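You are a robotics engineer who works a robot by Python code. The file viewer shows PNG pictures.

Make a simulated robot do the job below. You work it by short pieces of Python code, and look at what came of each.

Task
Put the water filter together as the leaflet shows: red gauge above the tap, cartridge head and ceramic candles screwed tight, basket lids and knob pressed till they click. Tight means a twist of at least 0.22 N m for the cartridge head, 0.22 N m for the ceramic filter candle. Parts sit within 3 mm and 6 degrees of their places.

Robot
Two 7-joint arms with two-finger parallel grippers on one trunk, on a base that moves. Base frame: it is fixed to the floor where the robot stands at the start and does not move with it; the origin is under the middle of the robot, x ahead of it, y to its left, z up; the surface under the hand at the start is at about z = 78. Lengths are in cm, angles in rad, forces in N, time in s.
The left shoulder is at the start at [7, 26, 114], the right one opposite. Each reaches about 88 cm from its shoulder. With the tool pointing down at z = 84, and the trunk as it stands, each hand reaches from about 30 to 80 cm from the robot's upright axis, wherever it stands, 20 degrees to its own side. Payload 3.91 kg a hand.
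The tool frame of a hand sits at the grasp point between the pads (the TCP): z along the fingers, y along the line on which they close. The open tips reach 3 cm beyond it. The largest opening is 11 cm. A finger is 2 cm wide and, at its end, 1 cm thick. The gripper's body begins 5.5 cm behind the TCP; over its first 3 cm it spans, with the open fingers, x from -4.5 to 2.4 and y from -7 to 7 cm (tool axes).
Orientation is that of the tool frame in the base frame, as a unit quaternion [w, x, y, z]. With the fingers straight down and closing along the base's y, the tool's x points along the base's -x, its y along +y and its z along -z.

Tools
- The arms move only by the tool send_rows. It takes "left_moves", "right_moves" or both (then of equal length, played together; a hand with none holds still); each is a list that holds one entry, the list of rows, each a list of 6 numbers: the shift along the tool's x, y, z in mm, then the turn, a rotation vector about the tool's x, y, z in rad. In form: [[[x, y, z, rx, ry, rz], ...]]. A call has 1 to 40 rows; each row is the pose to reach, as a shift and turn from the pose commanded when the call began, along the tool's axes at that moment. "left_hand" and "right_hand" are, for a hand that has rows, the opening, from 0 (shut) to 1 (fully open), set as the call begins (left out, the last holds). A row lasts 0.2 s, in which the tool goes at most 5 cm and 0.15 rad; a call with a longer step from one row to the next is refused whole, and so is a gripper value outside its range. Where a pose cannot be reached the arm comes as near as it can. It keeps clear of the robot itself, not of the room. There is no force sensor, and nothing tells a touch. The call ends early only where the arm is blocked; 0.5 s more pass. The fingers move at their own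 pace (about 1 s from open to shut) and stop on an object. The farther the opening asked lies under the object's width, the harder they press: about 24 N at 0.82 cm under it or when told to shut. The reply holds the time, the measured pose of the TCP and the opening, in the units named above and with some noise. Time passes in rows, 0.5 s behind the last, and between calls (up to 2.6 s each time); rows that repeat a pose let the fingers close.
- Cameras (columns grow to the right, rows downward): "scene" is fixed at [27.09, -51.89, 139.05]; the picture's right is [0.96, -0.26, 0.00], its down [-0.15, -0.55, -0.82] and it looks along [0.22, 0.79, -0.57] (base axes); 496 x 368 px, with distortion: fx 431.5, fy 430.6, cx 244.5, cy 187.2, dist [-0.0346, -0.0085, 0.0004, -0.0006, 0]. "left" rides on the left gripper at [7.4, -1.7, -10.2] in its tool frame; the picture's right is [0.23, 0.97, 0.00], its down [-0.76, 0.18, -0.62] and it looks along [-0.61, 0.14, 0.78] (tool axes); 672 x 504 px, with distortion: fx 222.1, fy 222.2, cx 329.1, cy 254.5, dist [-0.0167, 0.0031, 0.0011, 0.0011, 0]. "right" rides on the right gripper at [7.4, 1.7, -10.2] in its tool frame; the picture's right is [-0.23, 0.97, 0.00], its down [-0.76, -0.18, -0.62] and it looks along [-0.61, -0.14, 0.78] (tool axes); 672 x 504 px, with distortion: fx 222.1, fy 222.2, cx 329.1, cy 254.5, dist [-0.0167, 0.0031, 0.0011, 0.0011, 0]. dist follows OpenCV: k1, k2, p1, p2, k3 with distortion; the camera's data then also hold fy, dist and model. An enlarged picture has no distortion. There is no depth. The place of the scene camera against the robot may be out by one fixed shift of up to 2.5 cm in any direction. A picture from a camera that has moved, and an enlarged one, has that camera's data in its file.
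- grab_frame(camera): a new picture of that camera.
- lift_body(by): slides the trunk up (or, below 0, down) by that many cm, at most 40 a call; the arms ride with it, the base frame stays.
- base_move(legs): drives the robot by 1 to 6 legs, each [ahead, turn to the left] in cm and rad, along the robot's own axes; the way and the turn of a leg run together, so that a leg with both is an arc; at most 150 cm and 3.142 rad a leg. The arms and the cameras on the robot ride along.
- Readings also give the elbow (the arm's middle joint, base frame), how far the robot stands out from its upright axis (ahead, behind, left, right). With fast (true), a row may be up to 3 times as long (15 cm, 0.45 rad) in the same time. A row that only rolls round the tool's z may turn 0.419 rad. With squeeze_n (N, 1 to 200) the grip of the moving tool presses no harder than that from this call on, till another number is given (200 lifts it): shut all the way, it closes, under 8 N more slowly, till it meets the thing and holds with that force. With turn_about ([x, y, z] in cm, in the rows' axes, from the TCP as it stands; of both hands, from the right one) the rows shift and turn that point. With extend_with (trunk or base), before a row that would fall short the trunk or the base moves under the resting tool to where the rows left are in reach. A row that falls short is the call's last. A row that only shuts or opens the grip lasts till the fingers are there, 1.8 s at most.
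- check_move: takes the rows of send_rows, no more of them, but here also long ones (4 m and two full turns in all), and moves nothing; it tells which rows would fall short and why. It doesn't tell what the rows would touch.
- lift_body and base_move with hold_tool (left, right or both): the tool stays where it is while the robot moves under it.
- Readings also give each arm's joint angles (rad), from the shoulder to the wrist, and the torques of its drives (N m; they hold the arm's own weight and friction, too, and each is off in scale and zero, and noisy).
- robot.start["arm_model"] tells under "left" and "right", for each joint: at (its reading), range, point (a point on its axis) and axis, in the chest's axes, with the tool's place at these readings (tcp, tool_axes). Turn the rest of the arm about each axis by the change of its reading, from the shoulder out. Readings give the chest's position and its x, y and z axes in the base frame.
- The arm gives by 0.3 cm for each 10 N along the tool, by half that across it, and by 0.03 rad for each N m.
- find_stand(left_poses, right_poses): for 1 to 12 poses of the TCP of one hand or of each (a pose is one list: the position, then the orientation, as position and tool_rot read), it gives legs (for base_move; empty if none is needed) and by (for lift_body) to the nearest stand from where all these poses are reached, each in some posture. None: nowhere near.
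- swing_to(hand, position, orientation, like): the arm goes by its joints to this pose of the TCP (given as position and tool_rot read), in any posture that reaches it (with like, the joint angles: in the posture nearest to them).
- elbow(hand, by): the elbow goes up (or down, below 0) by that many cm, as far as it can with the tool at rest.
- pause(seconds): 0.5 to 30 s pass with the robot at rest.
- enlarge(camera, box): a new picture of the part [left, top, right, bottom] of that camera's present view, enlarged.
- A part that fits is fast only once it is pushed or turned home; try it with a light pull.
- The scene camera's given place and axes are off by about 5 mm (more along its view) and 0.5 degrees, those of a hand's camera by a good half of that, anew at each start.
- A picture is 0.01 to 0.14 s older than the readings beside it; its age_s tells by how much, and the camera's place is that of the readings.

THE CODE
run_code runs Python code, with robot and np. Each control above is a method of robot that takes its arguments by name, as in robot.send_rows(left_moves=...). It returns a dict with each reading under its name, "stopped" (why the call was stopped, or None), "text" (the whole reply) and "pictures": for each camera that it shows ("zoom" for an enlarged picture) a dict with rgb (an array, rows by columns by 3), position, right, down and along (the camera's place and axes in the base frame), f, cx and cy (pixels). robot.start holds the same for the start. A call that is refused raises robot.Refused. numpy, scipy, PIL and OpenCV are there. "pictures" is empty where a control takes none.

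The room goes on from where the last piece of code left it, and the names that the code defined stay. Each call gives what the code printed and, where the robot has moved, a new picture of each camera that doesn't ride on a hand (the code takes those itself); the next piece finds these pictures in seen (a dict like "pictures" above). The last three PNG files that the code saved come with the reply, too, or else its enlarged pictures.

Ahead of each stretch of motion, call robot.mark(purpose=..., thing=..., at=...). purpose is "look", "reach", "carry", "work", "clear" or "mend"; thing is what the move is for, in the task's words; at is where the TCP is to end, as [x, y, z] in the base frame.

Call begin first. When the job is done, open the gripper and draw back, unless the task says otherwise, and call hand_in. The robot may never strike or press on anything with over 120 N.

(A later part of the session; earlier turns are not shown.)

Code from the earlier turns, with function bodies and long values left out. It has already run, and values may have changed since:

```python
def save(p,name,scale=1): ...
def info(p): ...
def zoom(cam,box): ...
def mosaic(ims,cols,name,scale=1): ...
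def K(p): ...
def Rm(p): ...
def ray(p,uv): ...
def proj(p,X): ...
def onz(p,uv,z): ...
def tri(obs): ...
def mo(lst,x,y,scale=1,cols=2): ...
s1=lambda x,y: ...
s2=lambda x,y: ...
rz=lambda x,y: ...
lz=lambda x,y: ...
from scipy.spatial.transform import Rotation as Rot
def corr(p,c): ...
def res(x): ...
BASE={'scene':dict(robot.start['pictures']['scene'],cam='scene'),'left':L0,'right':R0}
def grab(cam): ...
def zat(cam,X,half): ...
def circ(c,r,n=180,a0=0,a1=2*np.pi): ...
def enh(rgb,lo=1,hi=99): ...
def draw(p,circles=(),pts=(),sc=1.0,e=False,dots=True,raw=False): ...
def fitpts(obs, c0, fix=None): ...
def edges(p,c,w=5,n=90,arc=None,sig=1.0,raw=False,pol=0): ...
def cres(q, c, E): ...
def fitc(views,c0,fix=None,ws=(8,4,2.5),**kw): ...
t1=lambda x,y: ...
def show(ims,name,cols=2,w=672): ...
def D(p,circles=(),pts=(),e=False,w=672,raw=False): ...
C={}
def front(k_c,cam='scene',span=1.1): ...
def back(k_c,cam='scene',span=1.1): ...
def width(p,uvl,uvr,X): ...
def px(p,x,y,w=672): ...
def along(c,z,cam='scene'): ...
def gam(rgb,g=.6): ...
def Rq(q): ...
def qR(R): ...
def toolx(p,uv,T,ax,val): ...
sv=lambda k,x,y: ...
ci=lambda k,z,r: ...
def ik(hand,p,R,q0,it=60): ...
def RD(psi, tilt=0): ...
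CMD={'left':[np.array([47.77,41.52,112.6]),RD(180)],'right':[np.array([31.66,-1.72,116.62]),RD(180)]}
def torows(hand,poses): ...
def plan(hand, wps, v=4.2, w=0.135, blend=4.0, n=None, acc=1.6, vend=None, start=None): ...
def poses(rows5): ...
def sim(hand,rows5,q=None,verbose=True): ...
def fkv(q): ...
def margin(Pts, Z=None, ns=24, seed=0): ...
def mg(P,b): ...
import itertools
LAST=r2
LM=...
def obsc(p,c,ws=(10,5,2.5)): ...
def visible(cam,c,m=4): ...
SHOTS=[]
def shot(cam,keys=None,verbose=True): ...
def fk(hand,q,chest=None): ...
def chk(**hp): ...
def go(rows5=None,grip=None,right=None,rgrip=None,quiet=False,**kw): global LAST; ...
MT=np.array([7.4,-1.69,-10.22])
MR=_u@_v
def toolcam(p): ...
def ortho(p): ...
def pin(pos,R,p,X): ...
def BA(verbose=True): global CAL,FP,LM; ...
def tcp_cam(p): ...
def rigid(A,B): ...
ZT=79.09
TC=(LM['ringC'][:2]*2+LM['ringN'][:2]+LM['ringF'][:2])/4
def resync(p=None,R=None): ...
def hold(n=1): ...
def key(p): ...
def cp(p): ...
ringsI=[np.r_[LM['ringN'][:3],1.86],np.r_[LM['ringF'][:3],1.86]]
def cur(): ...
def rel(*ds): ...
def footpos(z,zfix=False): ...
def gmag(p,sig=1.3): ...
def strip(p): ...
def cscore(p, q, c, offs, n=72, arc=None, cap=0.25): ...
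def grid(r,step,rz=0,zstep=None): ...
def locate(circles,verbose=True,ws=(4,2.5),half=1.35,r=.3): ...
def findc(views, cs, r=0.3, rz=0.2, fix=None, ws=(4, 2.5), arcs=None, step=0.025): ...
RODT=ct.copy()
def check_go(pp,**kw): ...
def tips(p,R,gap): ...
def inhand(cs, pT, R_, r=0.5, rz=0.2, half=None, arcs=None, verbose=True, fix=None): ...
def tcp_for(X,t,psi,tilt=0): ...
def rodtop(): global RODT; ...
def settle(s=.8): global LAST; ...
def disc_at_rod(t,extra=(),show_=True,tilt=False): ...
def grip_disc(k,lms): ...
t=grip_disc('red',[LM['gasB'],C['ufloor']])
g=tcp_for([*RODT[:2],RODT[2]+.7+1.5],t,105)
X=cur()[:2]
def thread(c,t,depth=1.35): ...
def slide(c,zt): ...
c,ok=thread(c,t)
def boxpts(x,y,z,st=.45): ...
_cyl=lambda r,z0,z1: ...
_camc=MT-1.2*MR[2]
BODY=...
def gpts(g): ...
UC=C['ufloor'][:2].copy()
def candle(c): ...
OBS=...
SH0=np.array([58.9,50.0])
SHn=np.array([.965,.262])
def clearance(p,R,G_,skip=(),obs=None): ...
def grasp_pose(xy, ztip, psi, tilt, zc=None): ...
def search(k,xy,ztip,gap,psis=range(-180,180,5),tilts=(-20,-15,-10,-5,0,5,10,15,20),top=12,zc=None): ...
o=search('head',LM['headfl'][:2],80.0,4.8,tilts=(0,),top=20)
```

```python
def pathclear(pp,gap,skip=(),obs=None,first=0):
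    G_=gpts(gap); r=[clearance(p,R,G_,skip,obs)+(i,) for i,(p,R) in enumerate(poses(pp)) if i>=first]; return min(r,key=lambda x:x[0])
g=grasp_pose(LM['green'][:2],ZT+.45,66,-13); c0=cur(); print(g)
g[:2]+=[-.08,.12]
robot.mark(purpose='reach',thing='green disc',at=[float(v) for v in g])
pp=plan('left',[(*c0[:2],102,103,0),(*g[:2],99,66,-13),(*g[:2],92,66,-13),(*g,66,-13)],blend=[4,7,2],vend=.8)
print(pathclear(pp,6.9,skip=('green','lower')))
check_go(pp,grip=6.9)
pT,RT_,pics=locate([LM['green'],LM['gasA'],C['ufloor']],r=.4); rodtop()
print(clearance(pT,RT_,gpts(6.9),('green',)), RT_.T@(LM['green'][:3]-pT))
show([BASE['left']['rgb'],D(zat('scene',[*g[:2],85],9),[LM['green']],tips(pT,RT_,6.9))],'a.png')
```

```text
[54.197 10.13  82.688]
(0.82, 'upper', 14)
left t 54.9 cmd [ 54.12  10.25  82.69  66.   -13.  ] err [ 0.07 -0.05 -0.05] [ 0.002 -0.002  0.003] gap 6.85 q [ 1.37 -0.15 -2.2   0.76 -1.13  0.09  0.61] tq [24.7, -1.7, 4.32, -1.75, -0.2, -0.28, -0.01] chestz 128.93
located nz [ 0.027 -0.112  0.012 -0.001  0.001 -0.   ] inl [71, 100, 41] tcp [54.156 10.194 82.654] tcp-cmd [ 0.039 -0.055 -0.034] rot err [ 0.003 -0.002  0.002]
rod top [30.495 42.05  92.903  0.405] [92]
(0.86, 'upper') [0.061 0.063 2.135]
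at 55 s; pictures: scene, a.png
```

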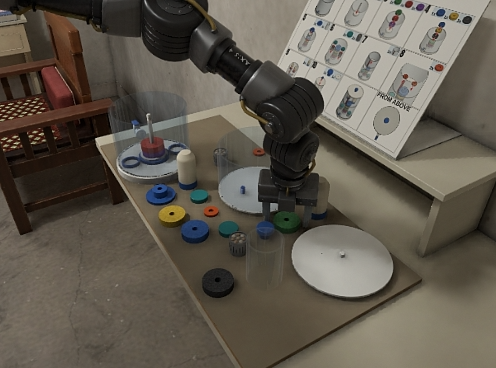

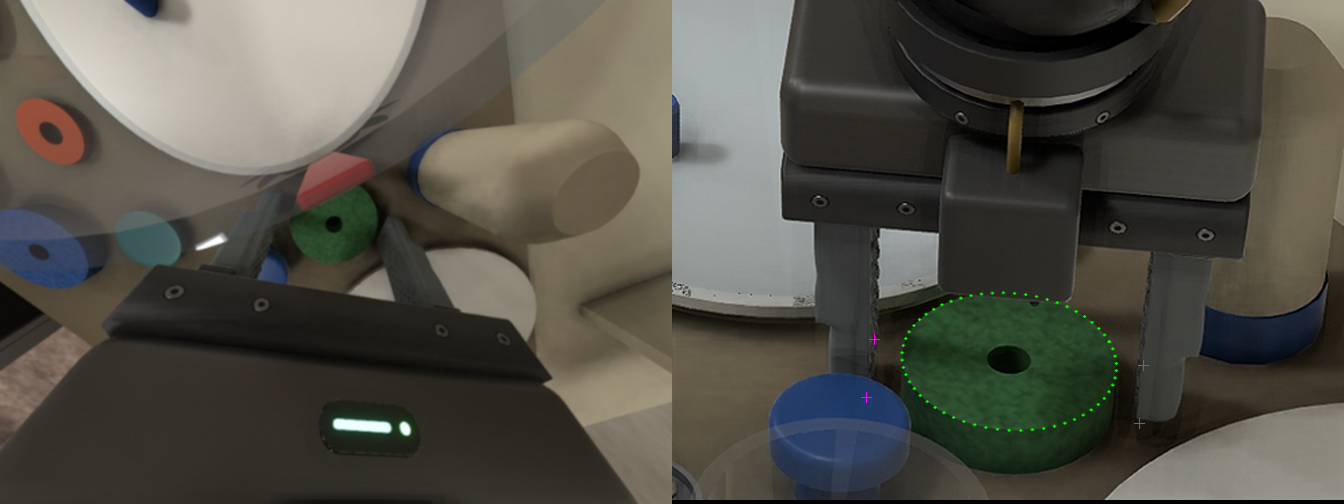

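```python
t=grip_disc('green',[LM['gasA'],C['ufloor'],LM['blue']])
robot.mark(purpose='carry',thing='green disc',at=[*RODT[:2],89])
g=tcp_for([*RODT[:2],RODT[2]+.7+1.5],t,105,-13)+[-.1,.08,0]; X=cur()[:2]
pp=plan('left',[(*(X+[-.4,-.8]),102,66,-13),(*g[:2],103,105,-13),(*g,105,-13)],blend=[6,3],vend=.8)
print(pathclear(pp,5.6,skip=('green','lower')))
check_go(pp); settle()
c=disc_at_rod(t)
```

```text
left t 56.1 cmd [ 54.12  10.25  82.69  66.   -13.  ] err [ 0.09 -0.05 -0.1 ] [ 0.002 -0.002  0.003] gap 5.34 q [ 1.37 -0.15 -2.21  0.75 -1.13  0.09  0.61] tq [25.0, -2.17, 4.16, -1.63, -0.18, -0.18, 0.05] chestz 128.92
located nz [ 0.024 -0.125  0.012 -0.001  0.001 -0.   ] inl [100, 41, 68] tcp [54.184 10.206 82.609] tcp-cmd [ 0.067 -0.044 -0.079] rot err [ 0.003 -0.002  0.002]
in hand [ 0.026 -0.009  2.091] [61, 100]
(1.06, 'upper', 0)
left t 60.4 cmd [ 30.53  41.65  97.13 105.   -13.  ] err [ 0.01  0.14 -0.2 ] [-0.005 -0.    -0.002] gap 0.02 q [ 1.9   0.9  -2.35  2.21 -1.26 -0.15  1.48] tq [15.8, -3.55, 6.5, 0.43, -0.32, -0.13, 0.08] chestz 129.05
located nz [-0.039 -0.085 -0.006 -0.001  0.001  0.001] inl [88, 94, 94, 92] tcp [30.49  41.662 97.03 ] tcp-cmd [-0.042  0.009 -0.104] rot err [-0.004  0.    -0.002]
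disc [30.62  42.362 94.931  2.8  ] [21, 24, 27, 40] off [0.124 0.312] bottom over rod top 0.5287490828118138 in hand [0.163 0.308 2.189]
at 61 s; pictures: scene, a.png
```

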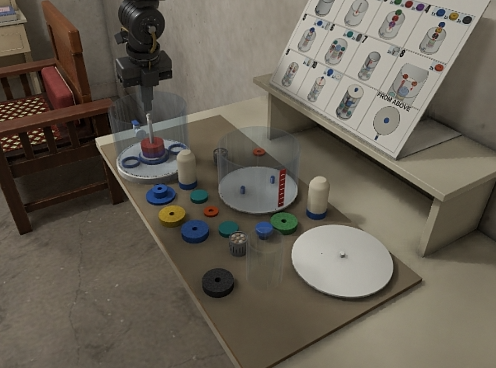

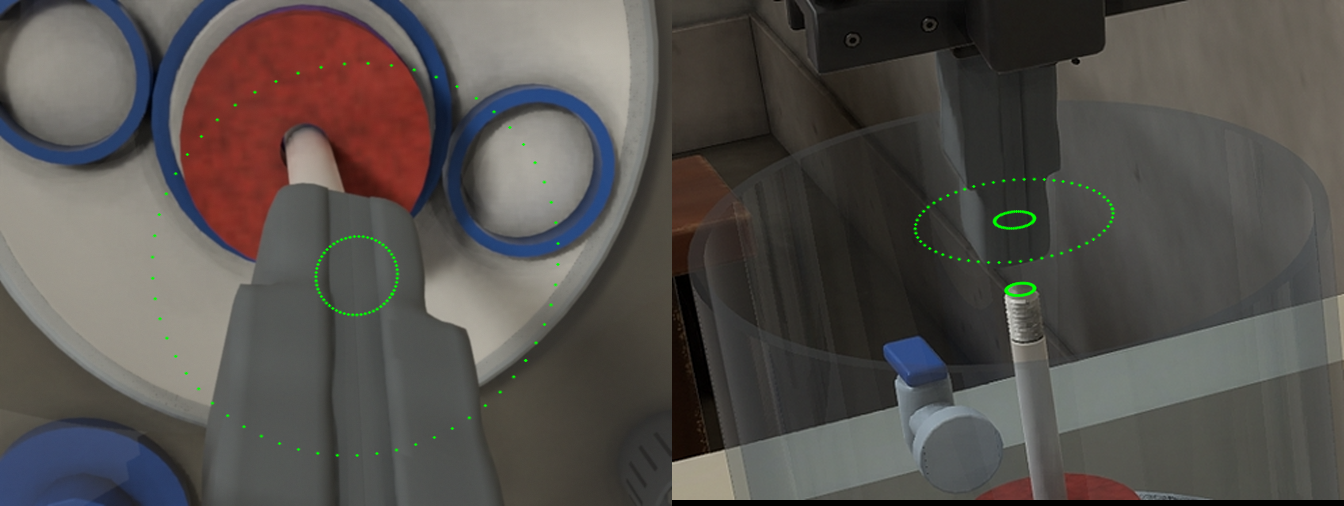

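```python
grab('scene');grab('right')
b=zat('scene',[52.5,10,81],7)
og,i=findc([b],[LM['green'],np.r_[LM['green'][:3],.565]],r=1.2,rz=0,fix=[2],step=.05);print(og[0],i)
ok_,i=findc([b],[C['knob']],r=1.0,rz=0,fix=[2],step=.05);print(ok_[0],i,C['knob'])
b2=zat('scene',[*UC,82],11); ou,i=findc([b2],[C['ufloor']],r=.3,rz=0,fix=[2]);print(ou[0],i,C['ufloor'])
b3=zat('scene',LM['candB'][:3],2); oc,i=findc([b3],[LM['candB']],r=.3,rz=0,fix=[2]);print(oc[0],i,LM['candB'])
fz=zoom('left',[290,170,390,245]); 
show([D(b,og+ok_),D(b2,ou),fz['rgb'],BASE['right']['rgb']],'a.png')
```

```text
[53.741 10.384 80.59   2.799] [95, 100]
[48.851  8.497 81.562  1.732] [67] [49.113  8.563 81.562  1.732]
[52.044 23.404 80.279  9.063] [92] [52.022 23.391 80.279  9.063]
[61.906 12.503 88.084  1.199] [90] [61.92  12.493 88.084  1.199]
at 61 s; pictures: a.png
```

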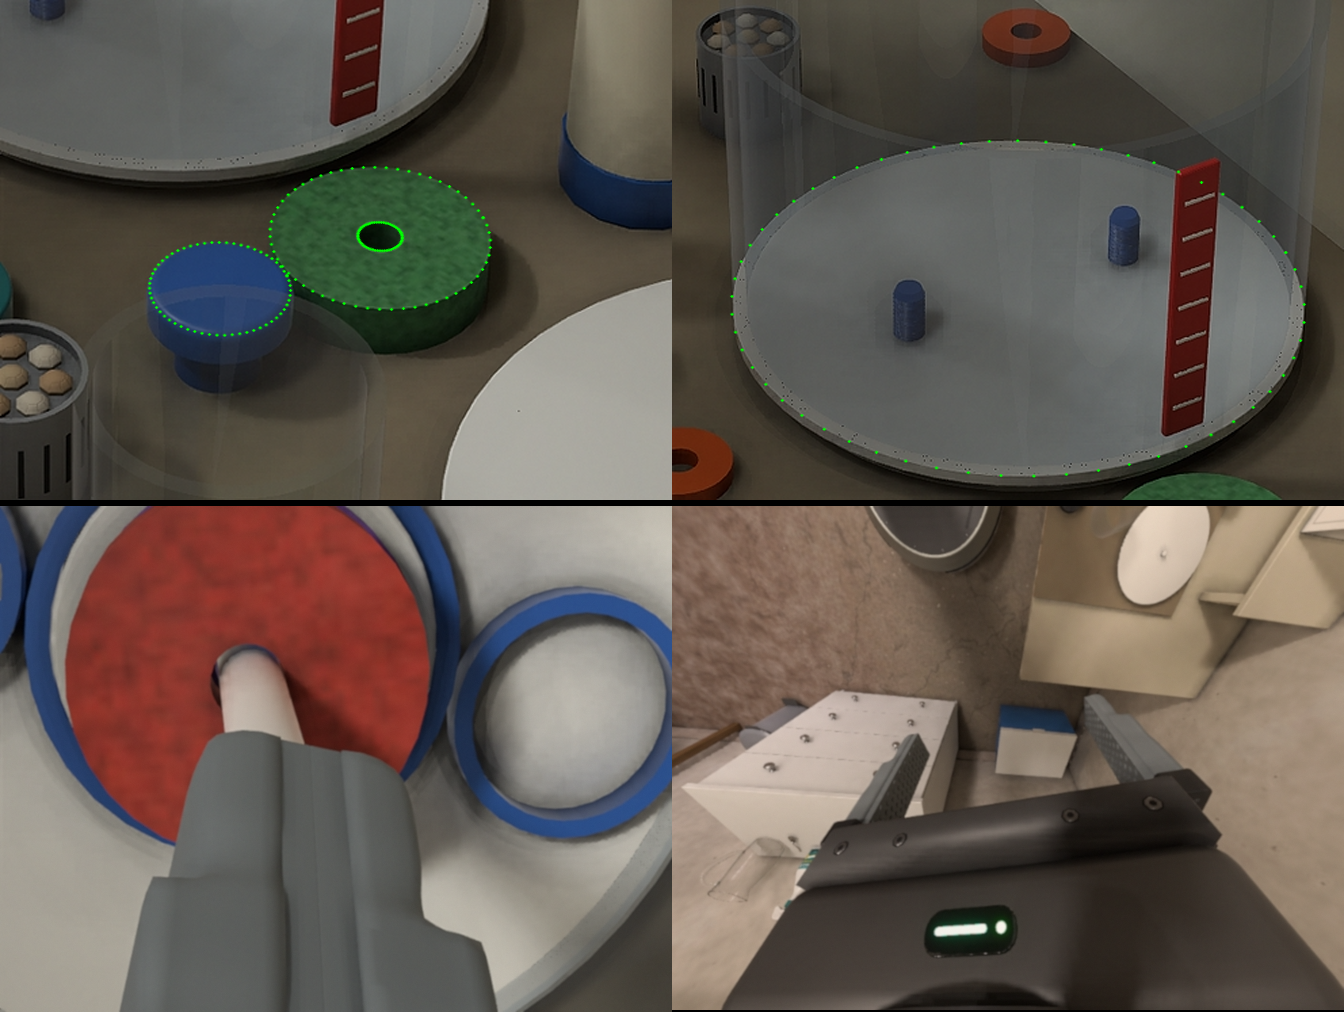

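```python
LM['green']=og[0].copy(); C['knob']=ok_[0].copy()
for sh in SHOTS: sh['obs'].pop('green',None)
OBS['knob']=[(*C['knob'][:2],ZT,81.7,1.8)]; OBS['green']=[(*LM['green'][:2],ZT,80.6,2.8)]
o=search('green',LM['green'][:2],ZT+.15,6.8,psis=range(50,135,2),tilts=(-14,-12,-10,-8,-6,-4,0))
for tl in (0,-4,-6,-8,-10): print(max([x for x in o if x[2]==tl]))
```

```text
green [(0.74, 64, -8, 'upper'), (0.75, 62, -10, 'lid'), (0.72, 62, -12, 'lid'), (0.7, 64, -10, 'knob'), (0.64, 66, -6, 'upper'), (0.65, 66, -8, 'knob'), (0.66, 60, -10, 'upper'), (0.66, 60, -12, 'lid'), (0.6, 68, -6, 'knob'), (0.65, 62, -14, 'knob'), (0.64, 60, -14, 'lid'), (0.62, 64, -12, 'knob')]
(0.2, 76, 0, 'upper')
(0.54, 68, -4, 'upper')
(0.64, 66, -6, 'upper')
(0.74, 64, -8, 'upper')
(0.75, 62, -10, 'lid')
at 61 s; pictures: none, as the robot has not moved
```

```python
g=grasp_pose(LM['green'][:2],ZT+.2,65,-7); c0=cur(); print(g)
g[:2]+=[-.05,.05]
robot.mark(purpose='mend',thing='green disc',at=[float(v) for v in g])
pp=plan('left',[(*c0[:2],102,103,-12),(*g[:2],99,65,-7),(*g[:2],92,65,-7),(*g,65,-7)],blend=[3,7,2],vend=.7)
print(pathclear(pp,6.8,skip=('green','lower')))
check_go(pp,grip=6.8)
pT,RT_,pics=locate([LM['green'],LM['gasA'],C['ufloor']],r=.4)
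print(clearance(pT,RT_,gpts(6.8),('green',)), RT_.T@(LM['green'][:3]-pT))
go(hold(),grip=0,squeeze_n=10)
pT,RT_,pics=locate([LM['gasA'],C['ufloor'],LM['blue']])
t,out,a=inhand([LM['green'],np.r_[LM['green'][:3],.565]],pT,RT_); grab('scene')
show([D(a,out),D(zat('scene',[*g[:2],82],6),out)],'a.png')
```

```text
[53.611 10.106 82.39 ]
(0.65, 'upper', 15)
left t 65.4 cmd [53.56 10.16 82.39 65.   -7.  ] err [ 0.17 -0.27  0.12] [ 0.001 -0.    -0.005] gap 6.74 q [ 1.4  -0.09 -2.22  0.84 -1.04  0.17  0.62] tq [24.49, -1.45, 4.61, -1.71, -0.11, -0.18, -0.01] chestz 128.75
located nz [ 0.017 -0.014  0.049 -0.002  0.002 -0.   ] inl [65, 100, 41] tcp [53.735  9.981 82.484] tcp-cmd [ 0.174 -0.175  0.095] rot err [ 0.     0.001 -0.005]
(0.71, 'lid') [ 0.134 -0.165  1.925]
left t 66.6 cmd [53.56 10.16 82.39 65.   -7.  ] err [ 0.17 -0.16  0.12] [ 0.002 -0.002 -0.005] gap 5.53 q [ 1.4  -0.09 -2.23  0.84 -1.04  0.17  0.62] tq [25.54, -1.38, 4.6, -1.6, -0.18, -0.11, 0.04] chestz 128.75
located nz [ 0.108  0.009 -0.013 -0.001  0.002 -0.   ] inl [100, 41, 82] tcp [53.715  9.987 82.424] tcp-cmd [ 0.154 -0.169  0.035] rot err [ 0.002  0.001 -0.005]
in hand [ 0.123 -0.011  1.882] [62, 37]
at 67 s; pictures: scene, a.png
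```

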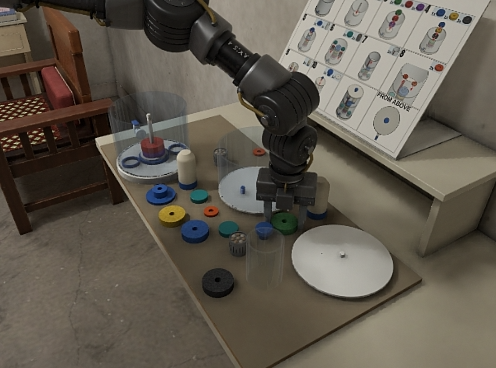

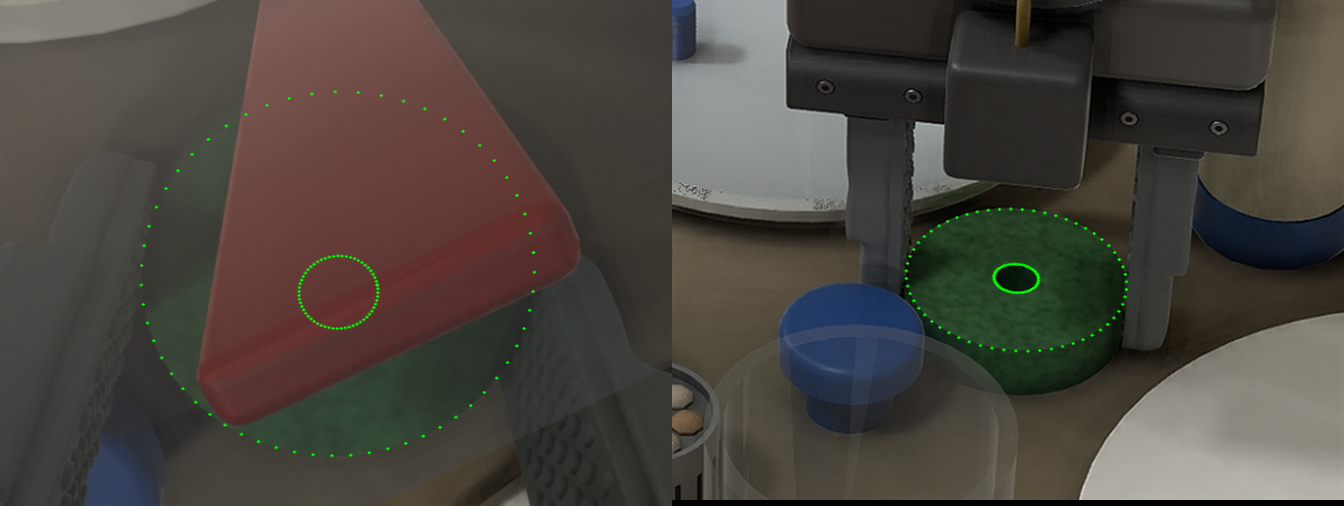

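```python
robot.mark(purpose='carry',thing='green disc',at=[*RODT[:2],89])
g=tcp_for([*RODT[:2],RODT[2]+.7+1.5],t,105,-7)+[-.1,.08,.1]; X=cur()[:2]
pp=plan('left',[(*(X+[-.1,-.6]),102,65,-7),(*g[:2],103,105,-7),(*g,105,-7)],blend=[6,3],acc=.7,vend=.8)
print(pathclear(pp,5.6,skip=('green','lower')))
check_go(pp); settle(.5)
c=disc_at_rod(t)
```

```text
(0.66, 'upper', 0)
left t 71.3 cmd [ 30.5   41.79  97.06 105.    -7.  ] err [ 0.31 -0.04 -0.15] [-0.002 -0.005 -0.001] gap 5.53 q [ 1.87  1.02 -2.25  2.2  -1.25 -0.15  1.38] tq [14.85, -3.73, 7.0, 0.28, -0.16, 0.02, 0.0] chestz 129.19
located nz [-0.008  0.051 -0.03   0.001 -0.     0.001] inl [94, 75, 94, 77] tcp [30.58  41.74  97.023] tcp-cmd [ 0.084 -0.054 -0.033] rot err [-0.004 -0.004  0.   ]
disc [30.491 42.059 95.162  2.8  ] [75, 74, 72, 100] off [-0.004  0.009] bottom over rod top 0.7597402539038285 in hand [ 0.113 -0.009  1.887]
at 72 s; pictures: scene, a.png
```

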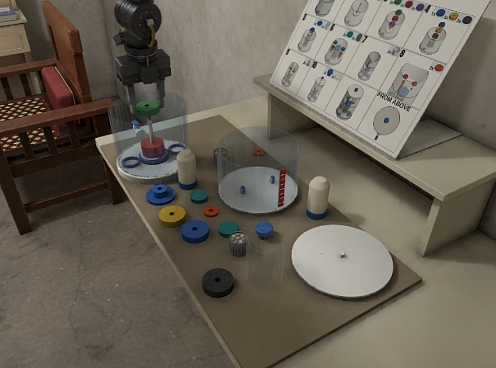

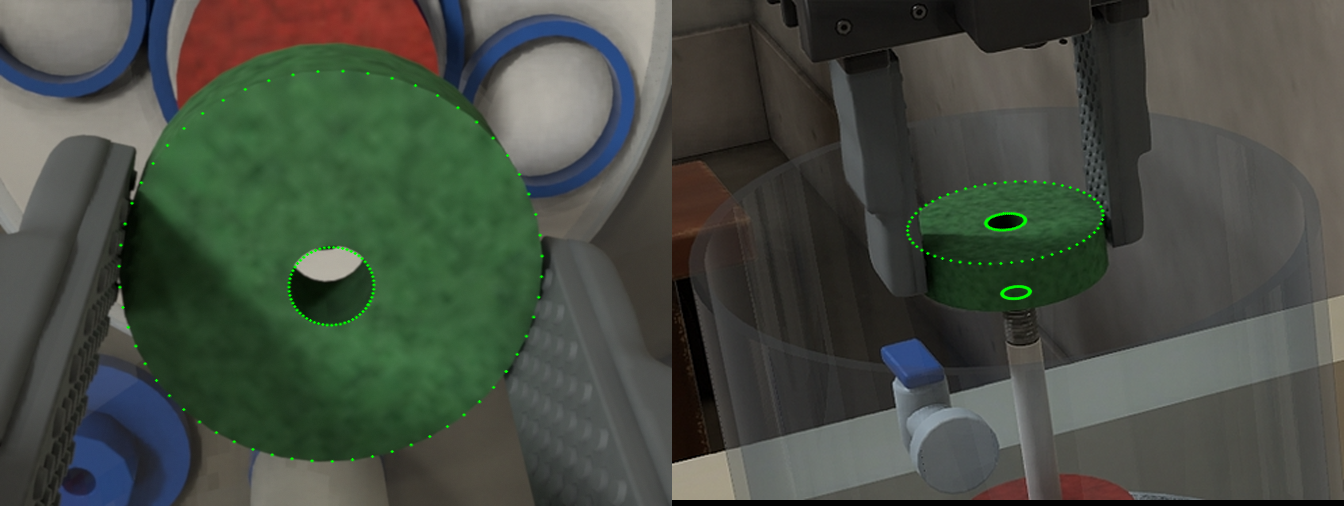

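```python
c,ok=thread(c-[0,.08,0,0],t,1.45)
def place_disc(c,name,n):
    ztop=82.3+1.5*n; dz=c[2]-(ztop+.25)
    slide(c,cur()[2]-dz)
    robot.mark(purpose='clear',thing=name,at=[*RODT[:2],101])
    go(hold(),grip=7.1,squeeze_n=200); grab('scene'); b=zat('scene',[*TC,ztop],5)
    o,i=findc([b],[[*RODT[:2],ztop,2.8]],rz=0,fix=[2]);print(name,o,i); show([D(b,o)],'b.png',1)
if ok: place_disc(c,'green disc',3)
```

```text
left t 73.2 cmd [ 30.5   41.86  95.61 105.    -7.  ] err [ 0.24 -0.    0.06] [-0.002 -0.005  0.002] gap 5.53 q [ 1.82  1.02 -2.26  2.18 -1.22 -0.18  1.36] tq [15.78, -3.15, 6.94, 0.7, -0.17, -0.08, 0.02] chestz 129.2
located nz [-0.042  0.028 -0.044  0.001  0.     0.002] inl [94, 77, 95, 70] tcp [30.558 41.774 95.51 ] tcp-cmd [ 0.056 -0.089 -0.096] rot err [-0.003 -0.003  0.001]
disc [30.461 42.102 93.658  2.8  ] [74, 97, 77, 100] off [-0.034  0.052] bottom over rod top -0.7446757216067112 in hand [ 0.12  -0.011  1.879]
went down 1.5044159755105397 True
left t 75.0 cmd [ 30.53  41.81  89.   105.    -7.  ] err [ 0.03 -0.06 -0.18] [-0.002 -0.005 -0.001] gap 5.53 q [ 1.59  0.99 -2.2   2.06 -1.13 -0.3   1.28] tq [15.7, -0.44, 6.54, 1.03, -0.17, -0.11, 0.04] chestz 129.22
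left t 75.5 cmd [ 30.53  41.81  89.   105.    -7.  ] err [ 0.03 -0.09 -0.16] [-0.002 -0.005 -0.001] gap 7.14 q [ 1.59  0.99 -2.2   2.06 -1.13 -0.3   1.28] tq [15.28, -0.4, 6.57, 0.8, -0.15, -0.1, -0.02] chestz 129.22
green disc [array([30.483, 41.962, 86.8  ,  2.8  ])] [68]
at 76 s; pictures: scene, a.png, b.png
```

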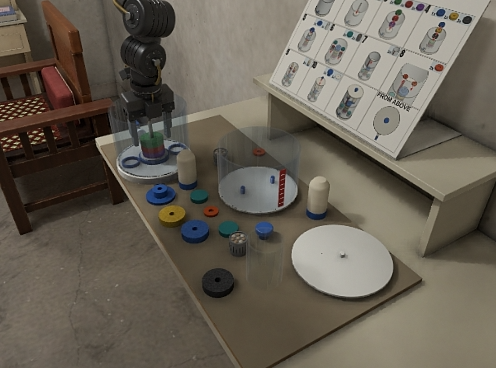

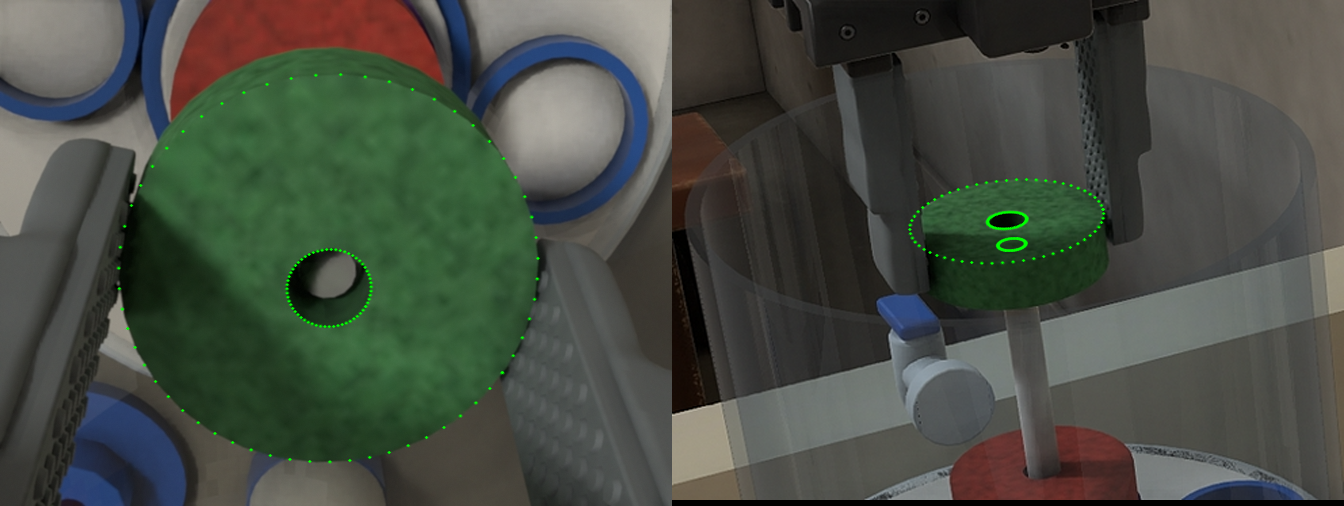

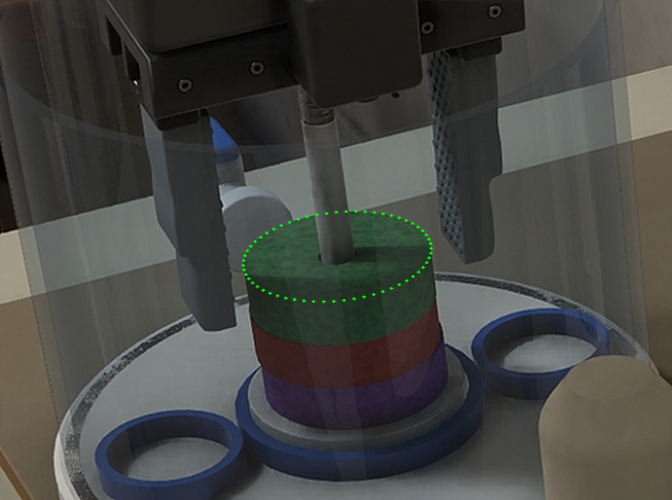

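```python
OBS.pop('green')
def row_(k,xy,ztip,gap,psis,tl=0,skip=()):
    G_=gpts(gap); print(k,[(p,)+clearance(grasp_pose(xy,ztip,p,tl),RD(p,tl),G_,skip=(k,)+skip) for p in psis])
row_('black',LM['black'][:2],ZT+.25,7.1,range(30,190,15))
row_('yellow',LM['yellow'][:2],ZT+.25,7.1,range(60,190,15),skip=('black',))
row_('blue',LM['blue'][:2],ZT+.25,7.1,range(45,190,15),skip=('black','yellow'))
```

```text
black [(30, 1.67, 'sleeve'), (45, 0.32, 'sleeve'), (60, -0.31, 'sleeve'), (75, -0.35, 'sleeve'), (90, -0.31, 'sleeve'), (105, -0.34, 'sleeve'), (120, -0.31, 'sleeve'), (135, 0.45, 'sleeve'), (150, 1.48, 'sleeve'), (165, 1.48, 'sleeve'), (180, 1.59, 'sleeve')]
yellow [(60, 0.08, 'blue'), (75, 1.09, 'blue'), (90, 2.12, 'gasA'), (105, 2.03, 'gasA'), (120, 2.11, 'tealB'), (135, 2.18, 'tealB'), (150, 1.79, 'head'), (165, 0.99, 'head'), (180, 0.35, 'blue')]
blue [(45, 1.17, 'tealA'), (60, 0.26, 'tealA'), (75, 0.08, 'tealA'), (90, 0.08, 'tealA'), (105, 0.26, 'tealA'), (120, 1.19, 'tealA'), (135, 1.2, 'gasA'), (150, 1.22, 'gasA'), (165, 1.35, 'gasA'), (180, 2.16, 'gasA')]
at 76 s; pictures: none, as the robot has not moved
```

```python
def fetch_disc(k,psi,lms):
    global t
    g=grasp_pose(LM[k][:2],ZT+.25,psi,0)+[-.1,.15,0]; c0=cur()
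    robot.mark(purpose='reach',thing=k+' disc',at=[float(v) for v in g])
    u=(c0[:2]-g[:2])/np.linalg.norm(c0[:2]-g[:2])
    pp=plan('left',[(*c0[:2],102,c0[3],c0[4]),(*(g[:2]+4*u),98,psi,0),(*g[:2],91,psi,0),(*g,psi,0)],blend=[4,6,3],vend=.8)
    print(pathclear(pp,7.1,skip=(k,'lower')))
    check_go(pp,grip=7.1); rodtop()
    pT,R_,pics=locate([LM[k]]+lms,r=.4); e=R_.T@(LM[k][:3]-pT); print('disc in tool',e)
    assert abs(e[0])<.45 and abs(e[1])<.6 and 1.5<e[2]<2.0
    r=go(hold(),grip=0,squeeze_n=10); assert r['left_finger_gap']>5.3
    pT,R_,pics=locate(lms); t,out,a=inhand([LM[k],np.r_[LM[k][:3],.565]],pT,R_); OBS.pop(k,None)
    robot.mark(purpose='carry',thing=k+' disc',at=[*RODT[:2],91])
    g=tcp_for([*RODT[:2],RODT[2]+.7+1.5],t,105)+[-.1,.08,.1]; X=cur()[:2]
    pp=plan('left',[(*X,94,psi,0),(*(g[:2]-13*u),102,105,0),(*g[:2],102.5,105,0),(*g,105,0)],blend=[5,5,3],acc=1.0,vend=.8)
    print(pathclear(pp[:-5],5.6,skip=(k,)))
    r=check_go(pp); assert r['left_finger_gap']>5.3; settle(.5)
    return disc_at_rod(t)
c=fetch_disc('black',150,[LM['blue'],LM['yellow']])
```

```text
(1.51, 'sleeve', 19)
left t 79.9 cmd [ 37.04  -1.56  82.34 150.     0.  ] err [ 0.13 -0.17 -0.33] [-0.001 -0.004 -0.005] gap 7.14 q [ 1.37 -0.13 -2.07  1.41 -1.07 -0.13  2.59] tq [21.71, -1.99, 7.51, 0.51, 0.02, -0.1, 0.11] chestz 129.1
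rod top [30.486 41.962 92.903  0.405] [92]
located nz [-0.139 -0.044 -0.047  0.002 -0.     0.001] inl [98, 64] tcp [37.225 -1.762 82.081] tcp-cmd [ 0.185 -0.199 -0.259] rot err [-0.001 -0.007 -0.007]
disc in tool [ 0.108 -0.004  1.491]
Traceback (most recent call last):
  File "code52", line 20, in <module>
    c=fetch_disc('black',150,[LM['blue'],LM['yellow']])
  File "code52", line 11, in fetch_disc
    assert abs(e[0])<.45 and abs(e[1])<.6 and 1.5<e[2]<2.0
           ^^^^^^^^^^^^^^^^^^^^^^^^^^^^^^^^^^^^^^^^^^^^^^^
AssertionError
at 80 s; pictures: scene, 457_zoom.png, 458_zoom.png, 459_zoom.png
```

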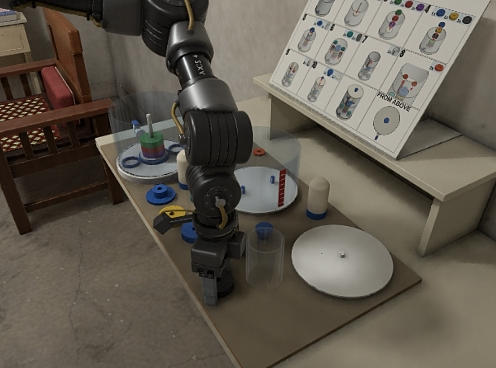

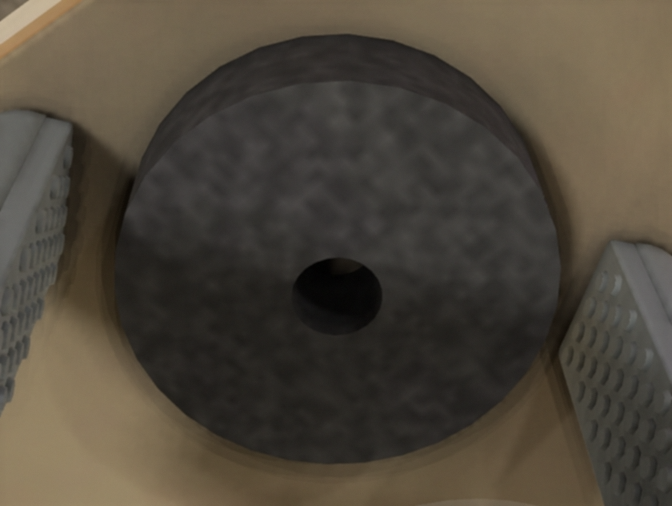

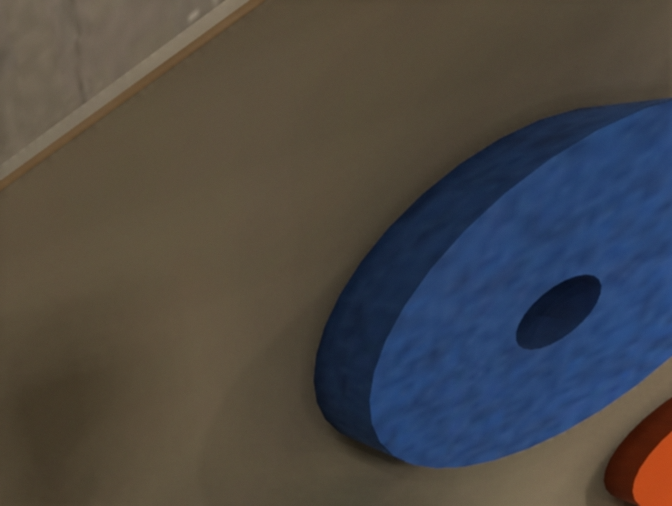

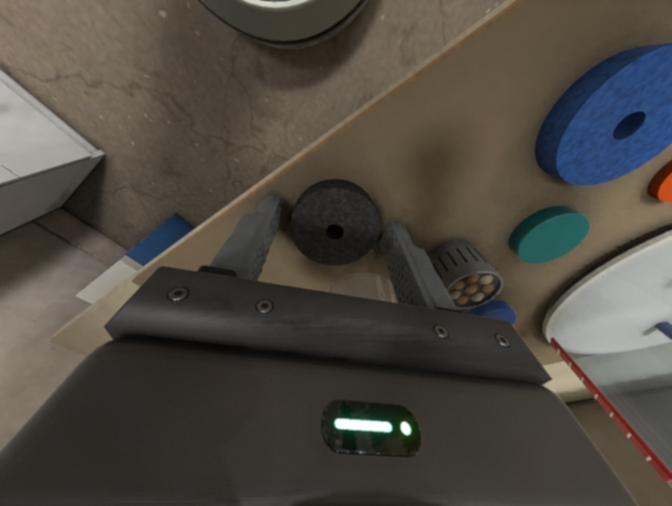

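```python
def carry_disc(k,lms,dz=0):
    global t
    r=go(rel((0,0,dz)),grip=0,squeeze_n=10)
    if r['left_finger_gap']>5.7: r=go(hold(),grip=0)
    assert 5.7>r['left_finger_gap']>5.3
    pT,R_,pics=locate(lms+[LM[k]],verbose=False); t,out,a=inhand([LM[k],np.r_[LM[k][:3],.565]],pT,R_); OBS.pop(k,None)
    robot.mark(purpose='carry',thing=k+' disc',at=[*RODT[:2],91])
    g=tcp_for([*RODT[:2],RODT[2]+.7+1.5],t,105)+[-.1,.08,.1]; c0=cur(); u=(g[:2]-c0[:2])/np.linalg.norm(g[:2]-c0[:2]); L=np.linalg.norm(g[:2]-c0[:2])
    pp=plan('left',[(*c0[:2],94 if L>35 else 102,c0[3],0)]+([(*(g[:2]-14*u),102,105,0)] if L>35 else [])+[(*g[:2],102.5,105,0),(*g,105,0)],blend=[5,5,3] if L>35 else [6,3],acc=1.0,vend=.8)
    print(pathclear(pp[:-5],5.6,skip=(k,)))
    r=check_go(pp); assert r['left_finger_gap']>5.3; settle(.5)
    return disc_at_rod(t)
c=carry_disc('black',[LM['blue']],dz=.15)
```

```text
left t 81.1 cmd [ 37.04  -1.56  82.49 150.     0.  ] err [ 0.2   0.02 -0.32] [-0.001 -0.004  0.002] gap 5.53 q [ 1.37 -0.13 -2.07  1.41 -1.07 -0.13  2.6 ] tq [20.96, -2.74, 7.48, 0.24, 0.01, -0.02, 0.03] chestz 129.1
in hand [ 0.148 -0.008  1.624] [87, 100]
(1.98, 'sleeve', 0)
left t 85.3 cmd [ 30.43  41.9   96.83 105.     0.  ] err [ 0.25 -0.16 -0.08] [-0.002 -0.006 -0.002] gap 5.52 q [ 1.8   1.15 -2.12  2.19 -1.23 -0.12  1.25] tq [13.51, -3.16, 7.54, 0.32, 0.02, -0.09, 0.04] chestz 128.93
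located nz [-0.037 -0.064 -0.146 -0.     0.001  0.   ] inl [97, 95, 94, 90] tcp [30.61  41.809 96.835] tcp-cmd [ 0.178 -0.092  0.009] rot err [-0.004 -0.005 -0.002]
disc [30.572 41.945 95.211  2.8  ] [77, 77, 72, 100] off [ 0.086 -0.018] bottom over rod top 0.8082018872761267 in hand [ 0.148 -0.008  1.624]
at 86 s; pictures: scene, a.png
```

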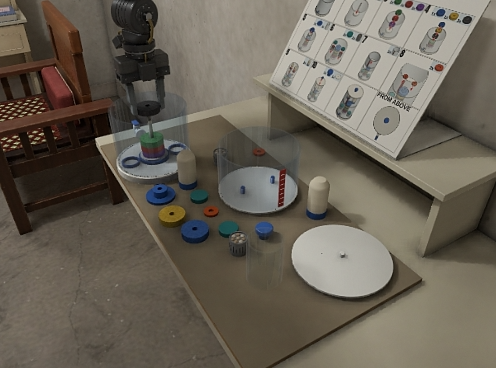

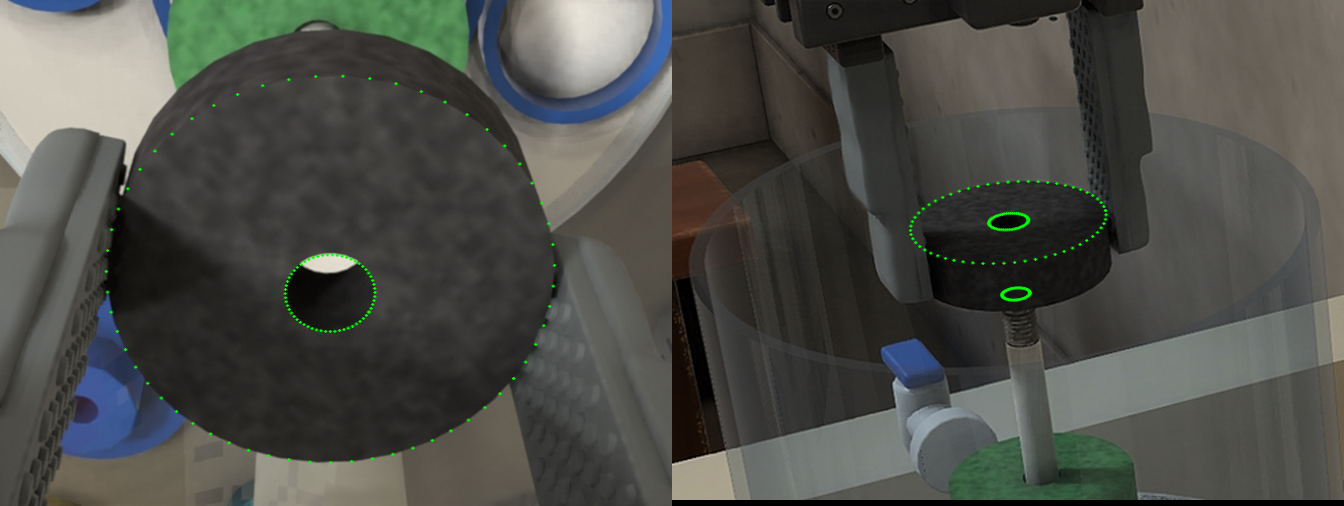

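```python
c,ok=thread(c-[0,.06,0,0],t,1.5)
assert ok
place_disc(c,'black disc',4)
CMD['left']=[CMD['left'][0]+[.13,-.07,-.1],Rot.from_rotvec([-.001,-.003,0]).as_matrix()@CMD['left'][1]]
def reach_disc(k,psi,lms):
    g=grasp_pose(LM[k][:2],ZT+.3,psi,0)+[0,.08,0]; c0=cur()
    robot.mark(purpose='reach',thing=k+' disc',at=[float(v) for v in g])
    u=(c0[:2]-g[:2])/np.linalg.norm(c0[:2]-g[:2])
    pp=plan('left',[(*c0[:2],102,c0[3],c0[4]),(*g[:2],100,psi,0),(*g,psi,0)],blend=[4,7],vend=.8)
    print(pathclear(pp,7.1,skip=(k,),first=6))
    check_go(pp,grip=7.1); rodtop()
    pT,R_,pics=locate([LM[k]]+lms,r=.4); e=R_.T@(LM[k][:3]-pT); print('disc in tool',e)
    assert abs(e[0])<.45 and abs(e[1])<.6 and 1.45<e[2]<2.0
    return float(np.clip(1.7-e[2],0,.2))
dz=reach_disc('yellow',105,[LM['headfl'],LM['gasA']])
c=carry_disc('yellow',[LM['headfl'],LM['gasA']],dz)
```

```text
left t 87.3 cmd [ 30.35  41.98  95.33 105.     0.  ] err [ 0.18 -0.18 -0.19] [-0.004 -0.005 -0.001] gap 5.52 q [ 1.75  1.15 -2.13  2.17 -1.2  -0.16  1.23] tq [13.33, -2.46, 7.03, 0.92, -0.09, -0.03, 0.1] chestz 128.93
located nz [ 0.094  0.011 -0.059  0.001 -0.001  0.002] inl [91, 94, 97, 85] tcp [30.347 41.857 95.281] tcp-cmd [ 0.002 -0.122 -0.045] rot err [-0.004 -0.006 -0.003]
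disc [30.311 41.991 93.657  2.8  ] [74, 87, 74, 100] off [-0.175  0.029] bottom over rod top -0.7460792821139393 in hand [ 0.148 -0.008  1.624]
went down 1.554281169390066 True
left t 88.9 cmd [ 30.52  41.95  90.22 105.     0.  ] err [ 0.06 -0.04 -0.15] [-0.004 -0.002 -0.004] gap 5.52 q [ 1.62  1.11 -2.17  2.08 -1.06 -0.24  1.16] tq [14.4, -0.9, 6.92, 0.73, 0.0, -0.04, 0.01] chestz 129.12
left t 89.8 cmd [ 30.52  41.95  90.22 105.     0.  ] err [ 0.16 -0.11  0.  ] [-0.004 -0.002 -0.004] gap 7.13 q [ 1.63  1.11 -2.17  2.08 -1.06 -0.24  1.16] tq [14.8, -0.89, 7.15, 1.09, -0.08, 0.03, 0.08] chestz 129.12
black disc [array([30.516, 41.99 , 88.3  ,  2.8  ])] [74]
(2.04, 'gasA', 14)
left t 93.4 cmd [ 31.8   18.94  82.39 105.     0.  ] err [ 0.09  0.02 -0.1 ] [-0.001  0.006 -0.002] gap 7.13 q [ 1.38  0.42 -2.12  1.96 -1.04 -0.38  1.73] tq [20.05, -0.09, 6.88, 1.8, 0.03, -0.07, 0.1] chestz 128.91
rod top [30.757 41.543 92.903  0.405] [22]
located nz [ 0.044 -0.035 -0.102  0.    -0.    -0.   ] inl [87, 64, 55] tcp [31.871 18.876 82.262] tcp-cmd [ 0.068 -0.064 -0.128] rot err [-0.001  0.004 -0.003]
disc in tool [ 0.002 -0.063  1.668]
left t 94.7 cmd [ 31.8   18.94  82.42 105.     0.  ] err [ 0.12  0.01 -0.13] [-0.     0.003 -0.002] gap 5.53 q [ 1.38  0.42 -2.12  1.95 -1.04 -0.38  1.73] tq [19.33, -0.05, 6.8, 1.56, 0.03, 0.06, 0.02] chestz 128.91
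in hand [-0.002 -0.007  1.677] [92, 97]
(2.76, 'gasA', 0)
left t 98.3 cmd [ 30.39  42.05  96.88 105.     0.  ] err [-0.07 -0.16 -0.06] [-0.     0.003 -0.002] gap 5.53 q [ 1.79  1.15 -2.12  2.19 -1.24 -0.12  1.25] tq [13.71, -3.15, 7.73, 0.38, 0.01, -0.09, 0.01] chestz 129.13
located nz [-0.075 -0.171 -0.106 -0.001  0.001 -0.001] inl [92, 95, 95, 91] tcp [30.383 41.798 96.936] tcp-cmd [-0.01  -0.248  0.056] rot err [-0.001  0.005 -0.003]
disc [30.355 41.802 95.276  2.8  ] [81, 74, 74, 94] off [-0.131 -0.16 ] bottom over rod top 0.873516046425479 in hand [ 0.011 -0.016  1.66 ]
at 99 s; pictures: scene, b.png, a.png
```

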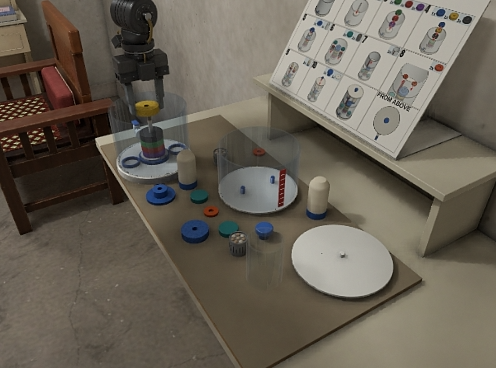

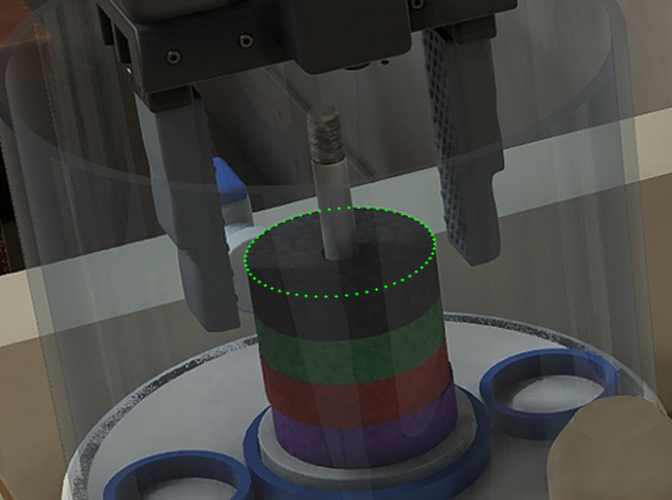

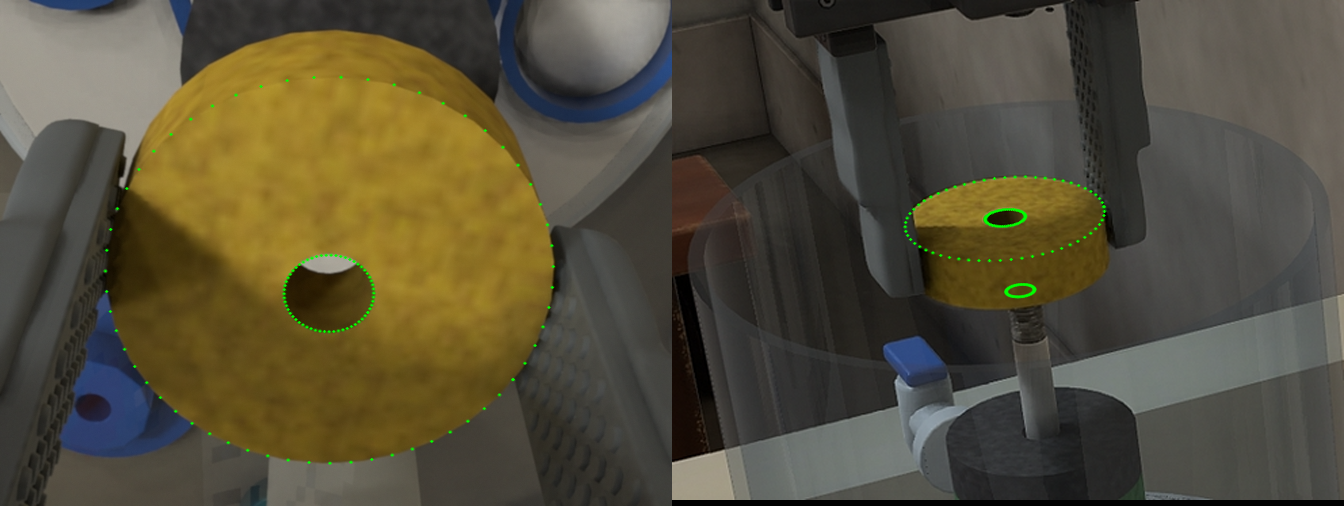

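```python
c,ok=thread(c+[.02,0,0,0],t,1.55)
assert ok
place_disc(c,'yellow disc',5); rodtop()
dz=reach_disc('blue',125,[LM['headfl'],LM['gasA']])
c=carry_disc('blue',[LM['headfl'],LM['gasA']],dz)
```

```text
left t 100.3 cmd [ 30.5   42.21  95.33 105.     0.  ] err [ 0.12  0.04 -0.03] [ 0.001  0.004 -0.002] gap 5.53 q [ 1.75  1.15 -2.13  2.15 -1.2  -0.14  1.22] tq [13.61, -3.37, 7.5, 0.37, -0.15, -0.1, 0.11] chestz 129.13
located nz [ 0.022 -0.101 -0.114 -0.    -0.001  0.002] inl [97, 91, 95, 88] tcp [30.543 42.116 95.378] tcp-cmd [ 0.04  -0.09   0.048] rot err [-0.002  0.004 -0.003]
disc [30.513 42.127 93.74   2.8  ] [68, 94, 78, 100] off [0.027 0.165] bottom over rod top -0.6627109178725448 in hand [ 0.021 -0.019  1.638]
went down 1.5362269642980237 True
left t 101.9 cmd [ 30.48  42.04  91.64 105.     0.  ] err [ 0.18 -0.06 -0.29] [-0.     0.003 -0.002] gap 5.53 q [ 1.64  1.12 -2.14  2.09 -1.11 -0.22  1.17] tq [14.26, -1.41, 7.25, 0.83, -0.04, -0.06, 0.02] chestz 129.13
left t 102.6 cmd [ 30.48  42.04  91.64 105.     0.  ] err [ 0.06  0.15 -0.21] [-0.001  0.006 -0.001] gap 7.03 q [ 1.64  1.12 -2.14  2.1  -1.11 -0.22  1.17] tq [13.73, -1.98, 7.26, 0.69, -0.04, -0.02, 0.05] chestz 129.13
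yellow disc [array([30.486, 41.962, 89.8  ,  2.8  ])] [72]
rod top [30.543 41.981 92.903  0.405] [67]
(1.16, 'gasA', 15)
left t 106.3 cmd [ 35.61  12.91  82.39 125.     0.  ] err [ 0.28  0.14 -0.29] [ 0.  0. -0.] gap 7.03 q [ 1.38  0.26 -2.08  1.76 -1.05 -0.28  2.08] tq [21.04, -1.15, 7.26, 1.13, -0.01, -0.11, 0.02] chestz 129.05
rod top [30.525 41.997 92.903  0.405] [92]
located nz [ 0.     0.124 -0.075  0.003  0.001  0.   ] inl [82, 87] tcp [35.777 13.026 82.24 ] tcp-cmd [ 0.164  0.114 -0.15 ] rot err [-0.003  0.    -0.001]
disc in tool [-0.062 -0.242  1.648]
left t 107.7 cmd [ 35.61  12.91  82.44 125.     0.  ] err [ 0.16  0.06 -0.16] [ 0.001  0.002 -0.   ] gap 5.45 q [ 1.4   0.26 -2.1   1.77 -1.03 -0.27  2.09] tq [20.61, -0.45, 7.27, 1.22, -0.05, 0.02, 0.05] chestz 129.03
in hand [-0.087 -0.006  1.737] [85, 95]
(1.77, 'tealA', 0)
left t 111.5 cmd [ 30.41  42.16  96.94 105.     0.  ] err [ 0.11  0.29 -0.28] [-0.003  0.002 -0.001] gap 5.46 q [ 1.77  1.17 -2.09  2.18 -1.25 -0.12  1.23] tq [13.47, -2.93, 7.46, 0.29, 0.03, 0.02, 0.02] chestz 129.06
located nz [-0.176  0.022  0.002  0.001  0.002  0.001] inl [98, 92, 95, 94] tcp [30.384 42.278 96.765] tcp-cmd [-0.024  0.116 -0.175] rot err [-0.006  0.003  0.   ]
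disc [30.385 42.193 95.055  2.8  ] [74, 97, 71, 100] off [-0.14   0.196] bottom over rod top 0.6526327441216324 in hand [-0.074 -0.014  1.71 ]
at 112 s; pictures: scene, b.png, a.png
```

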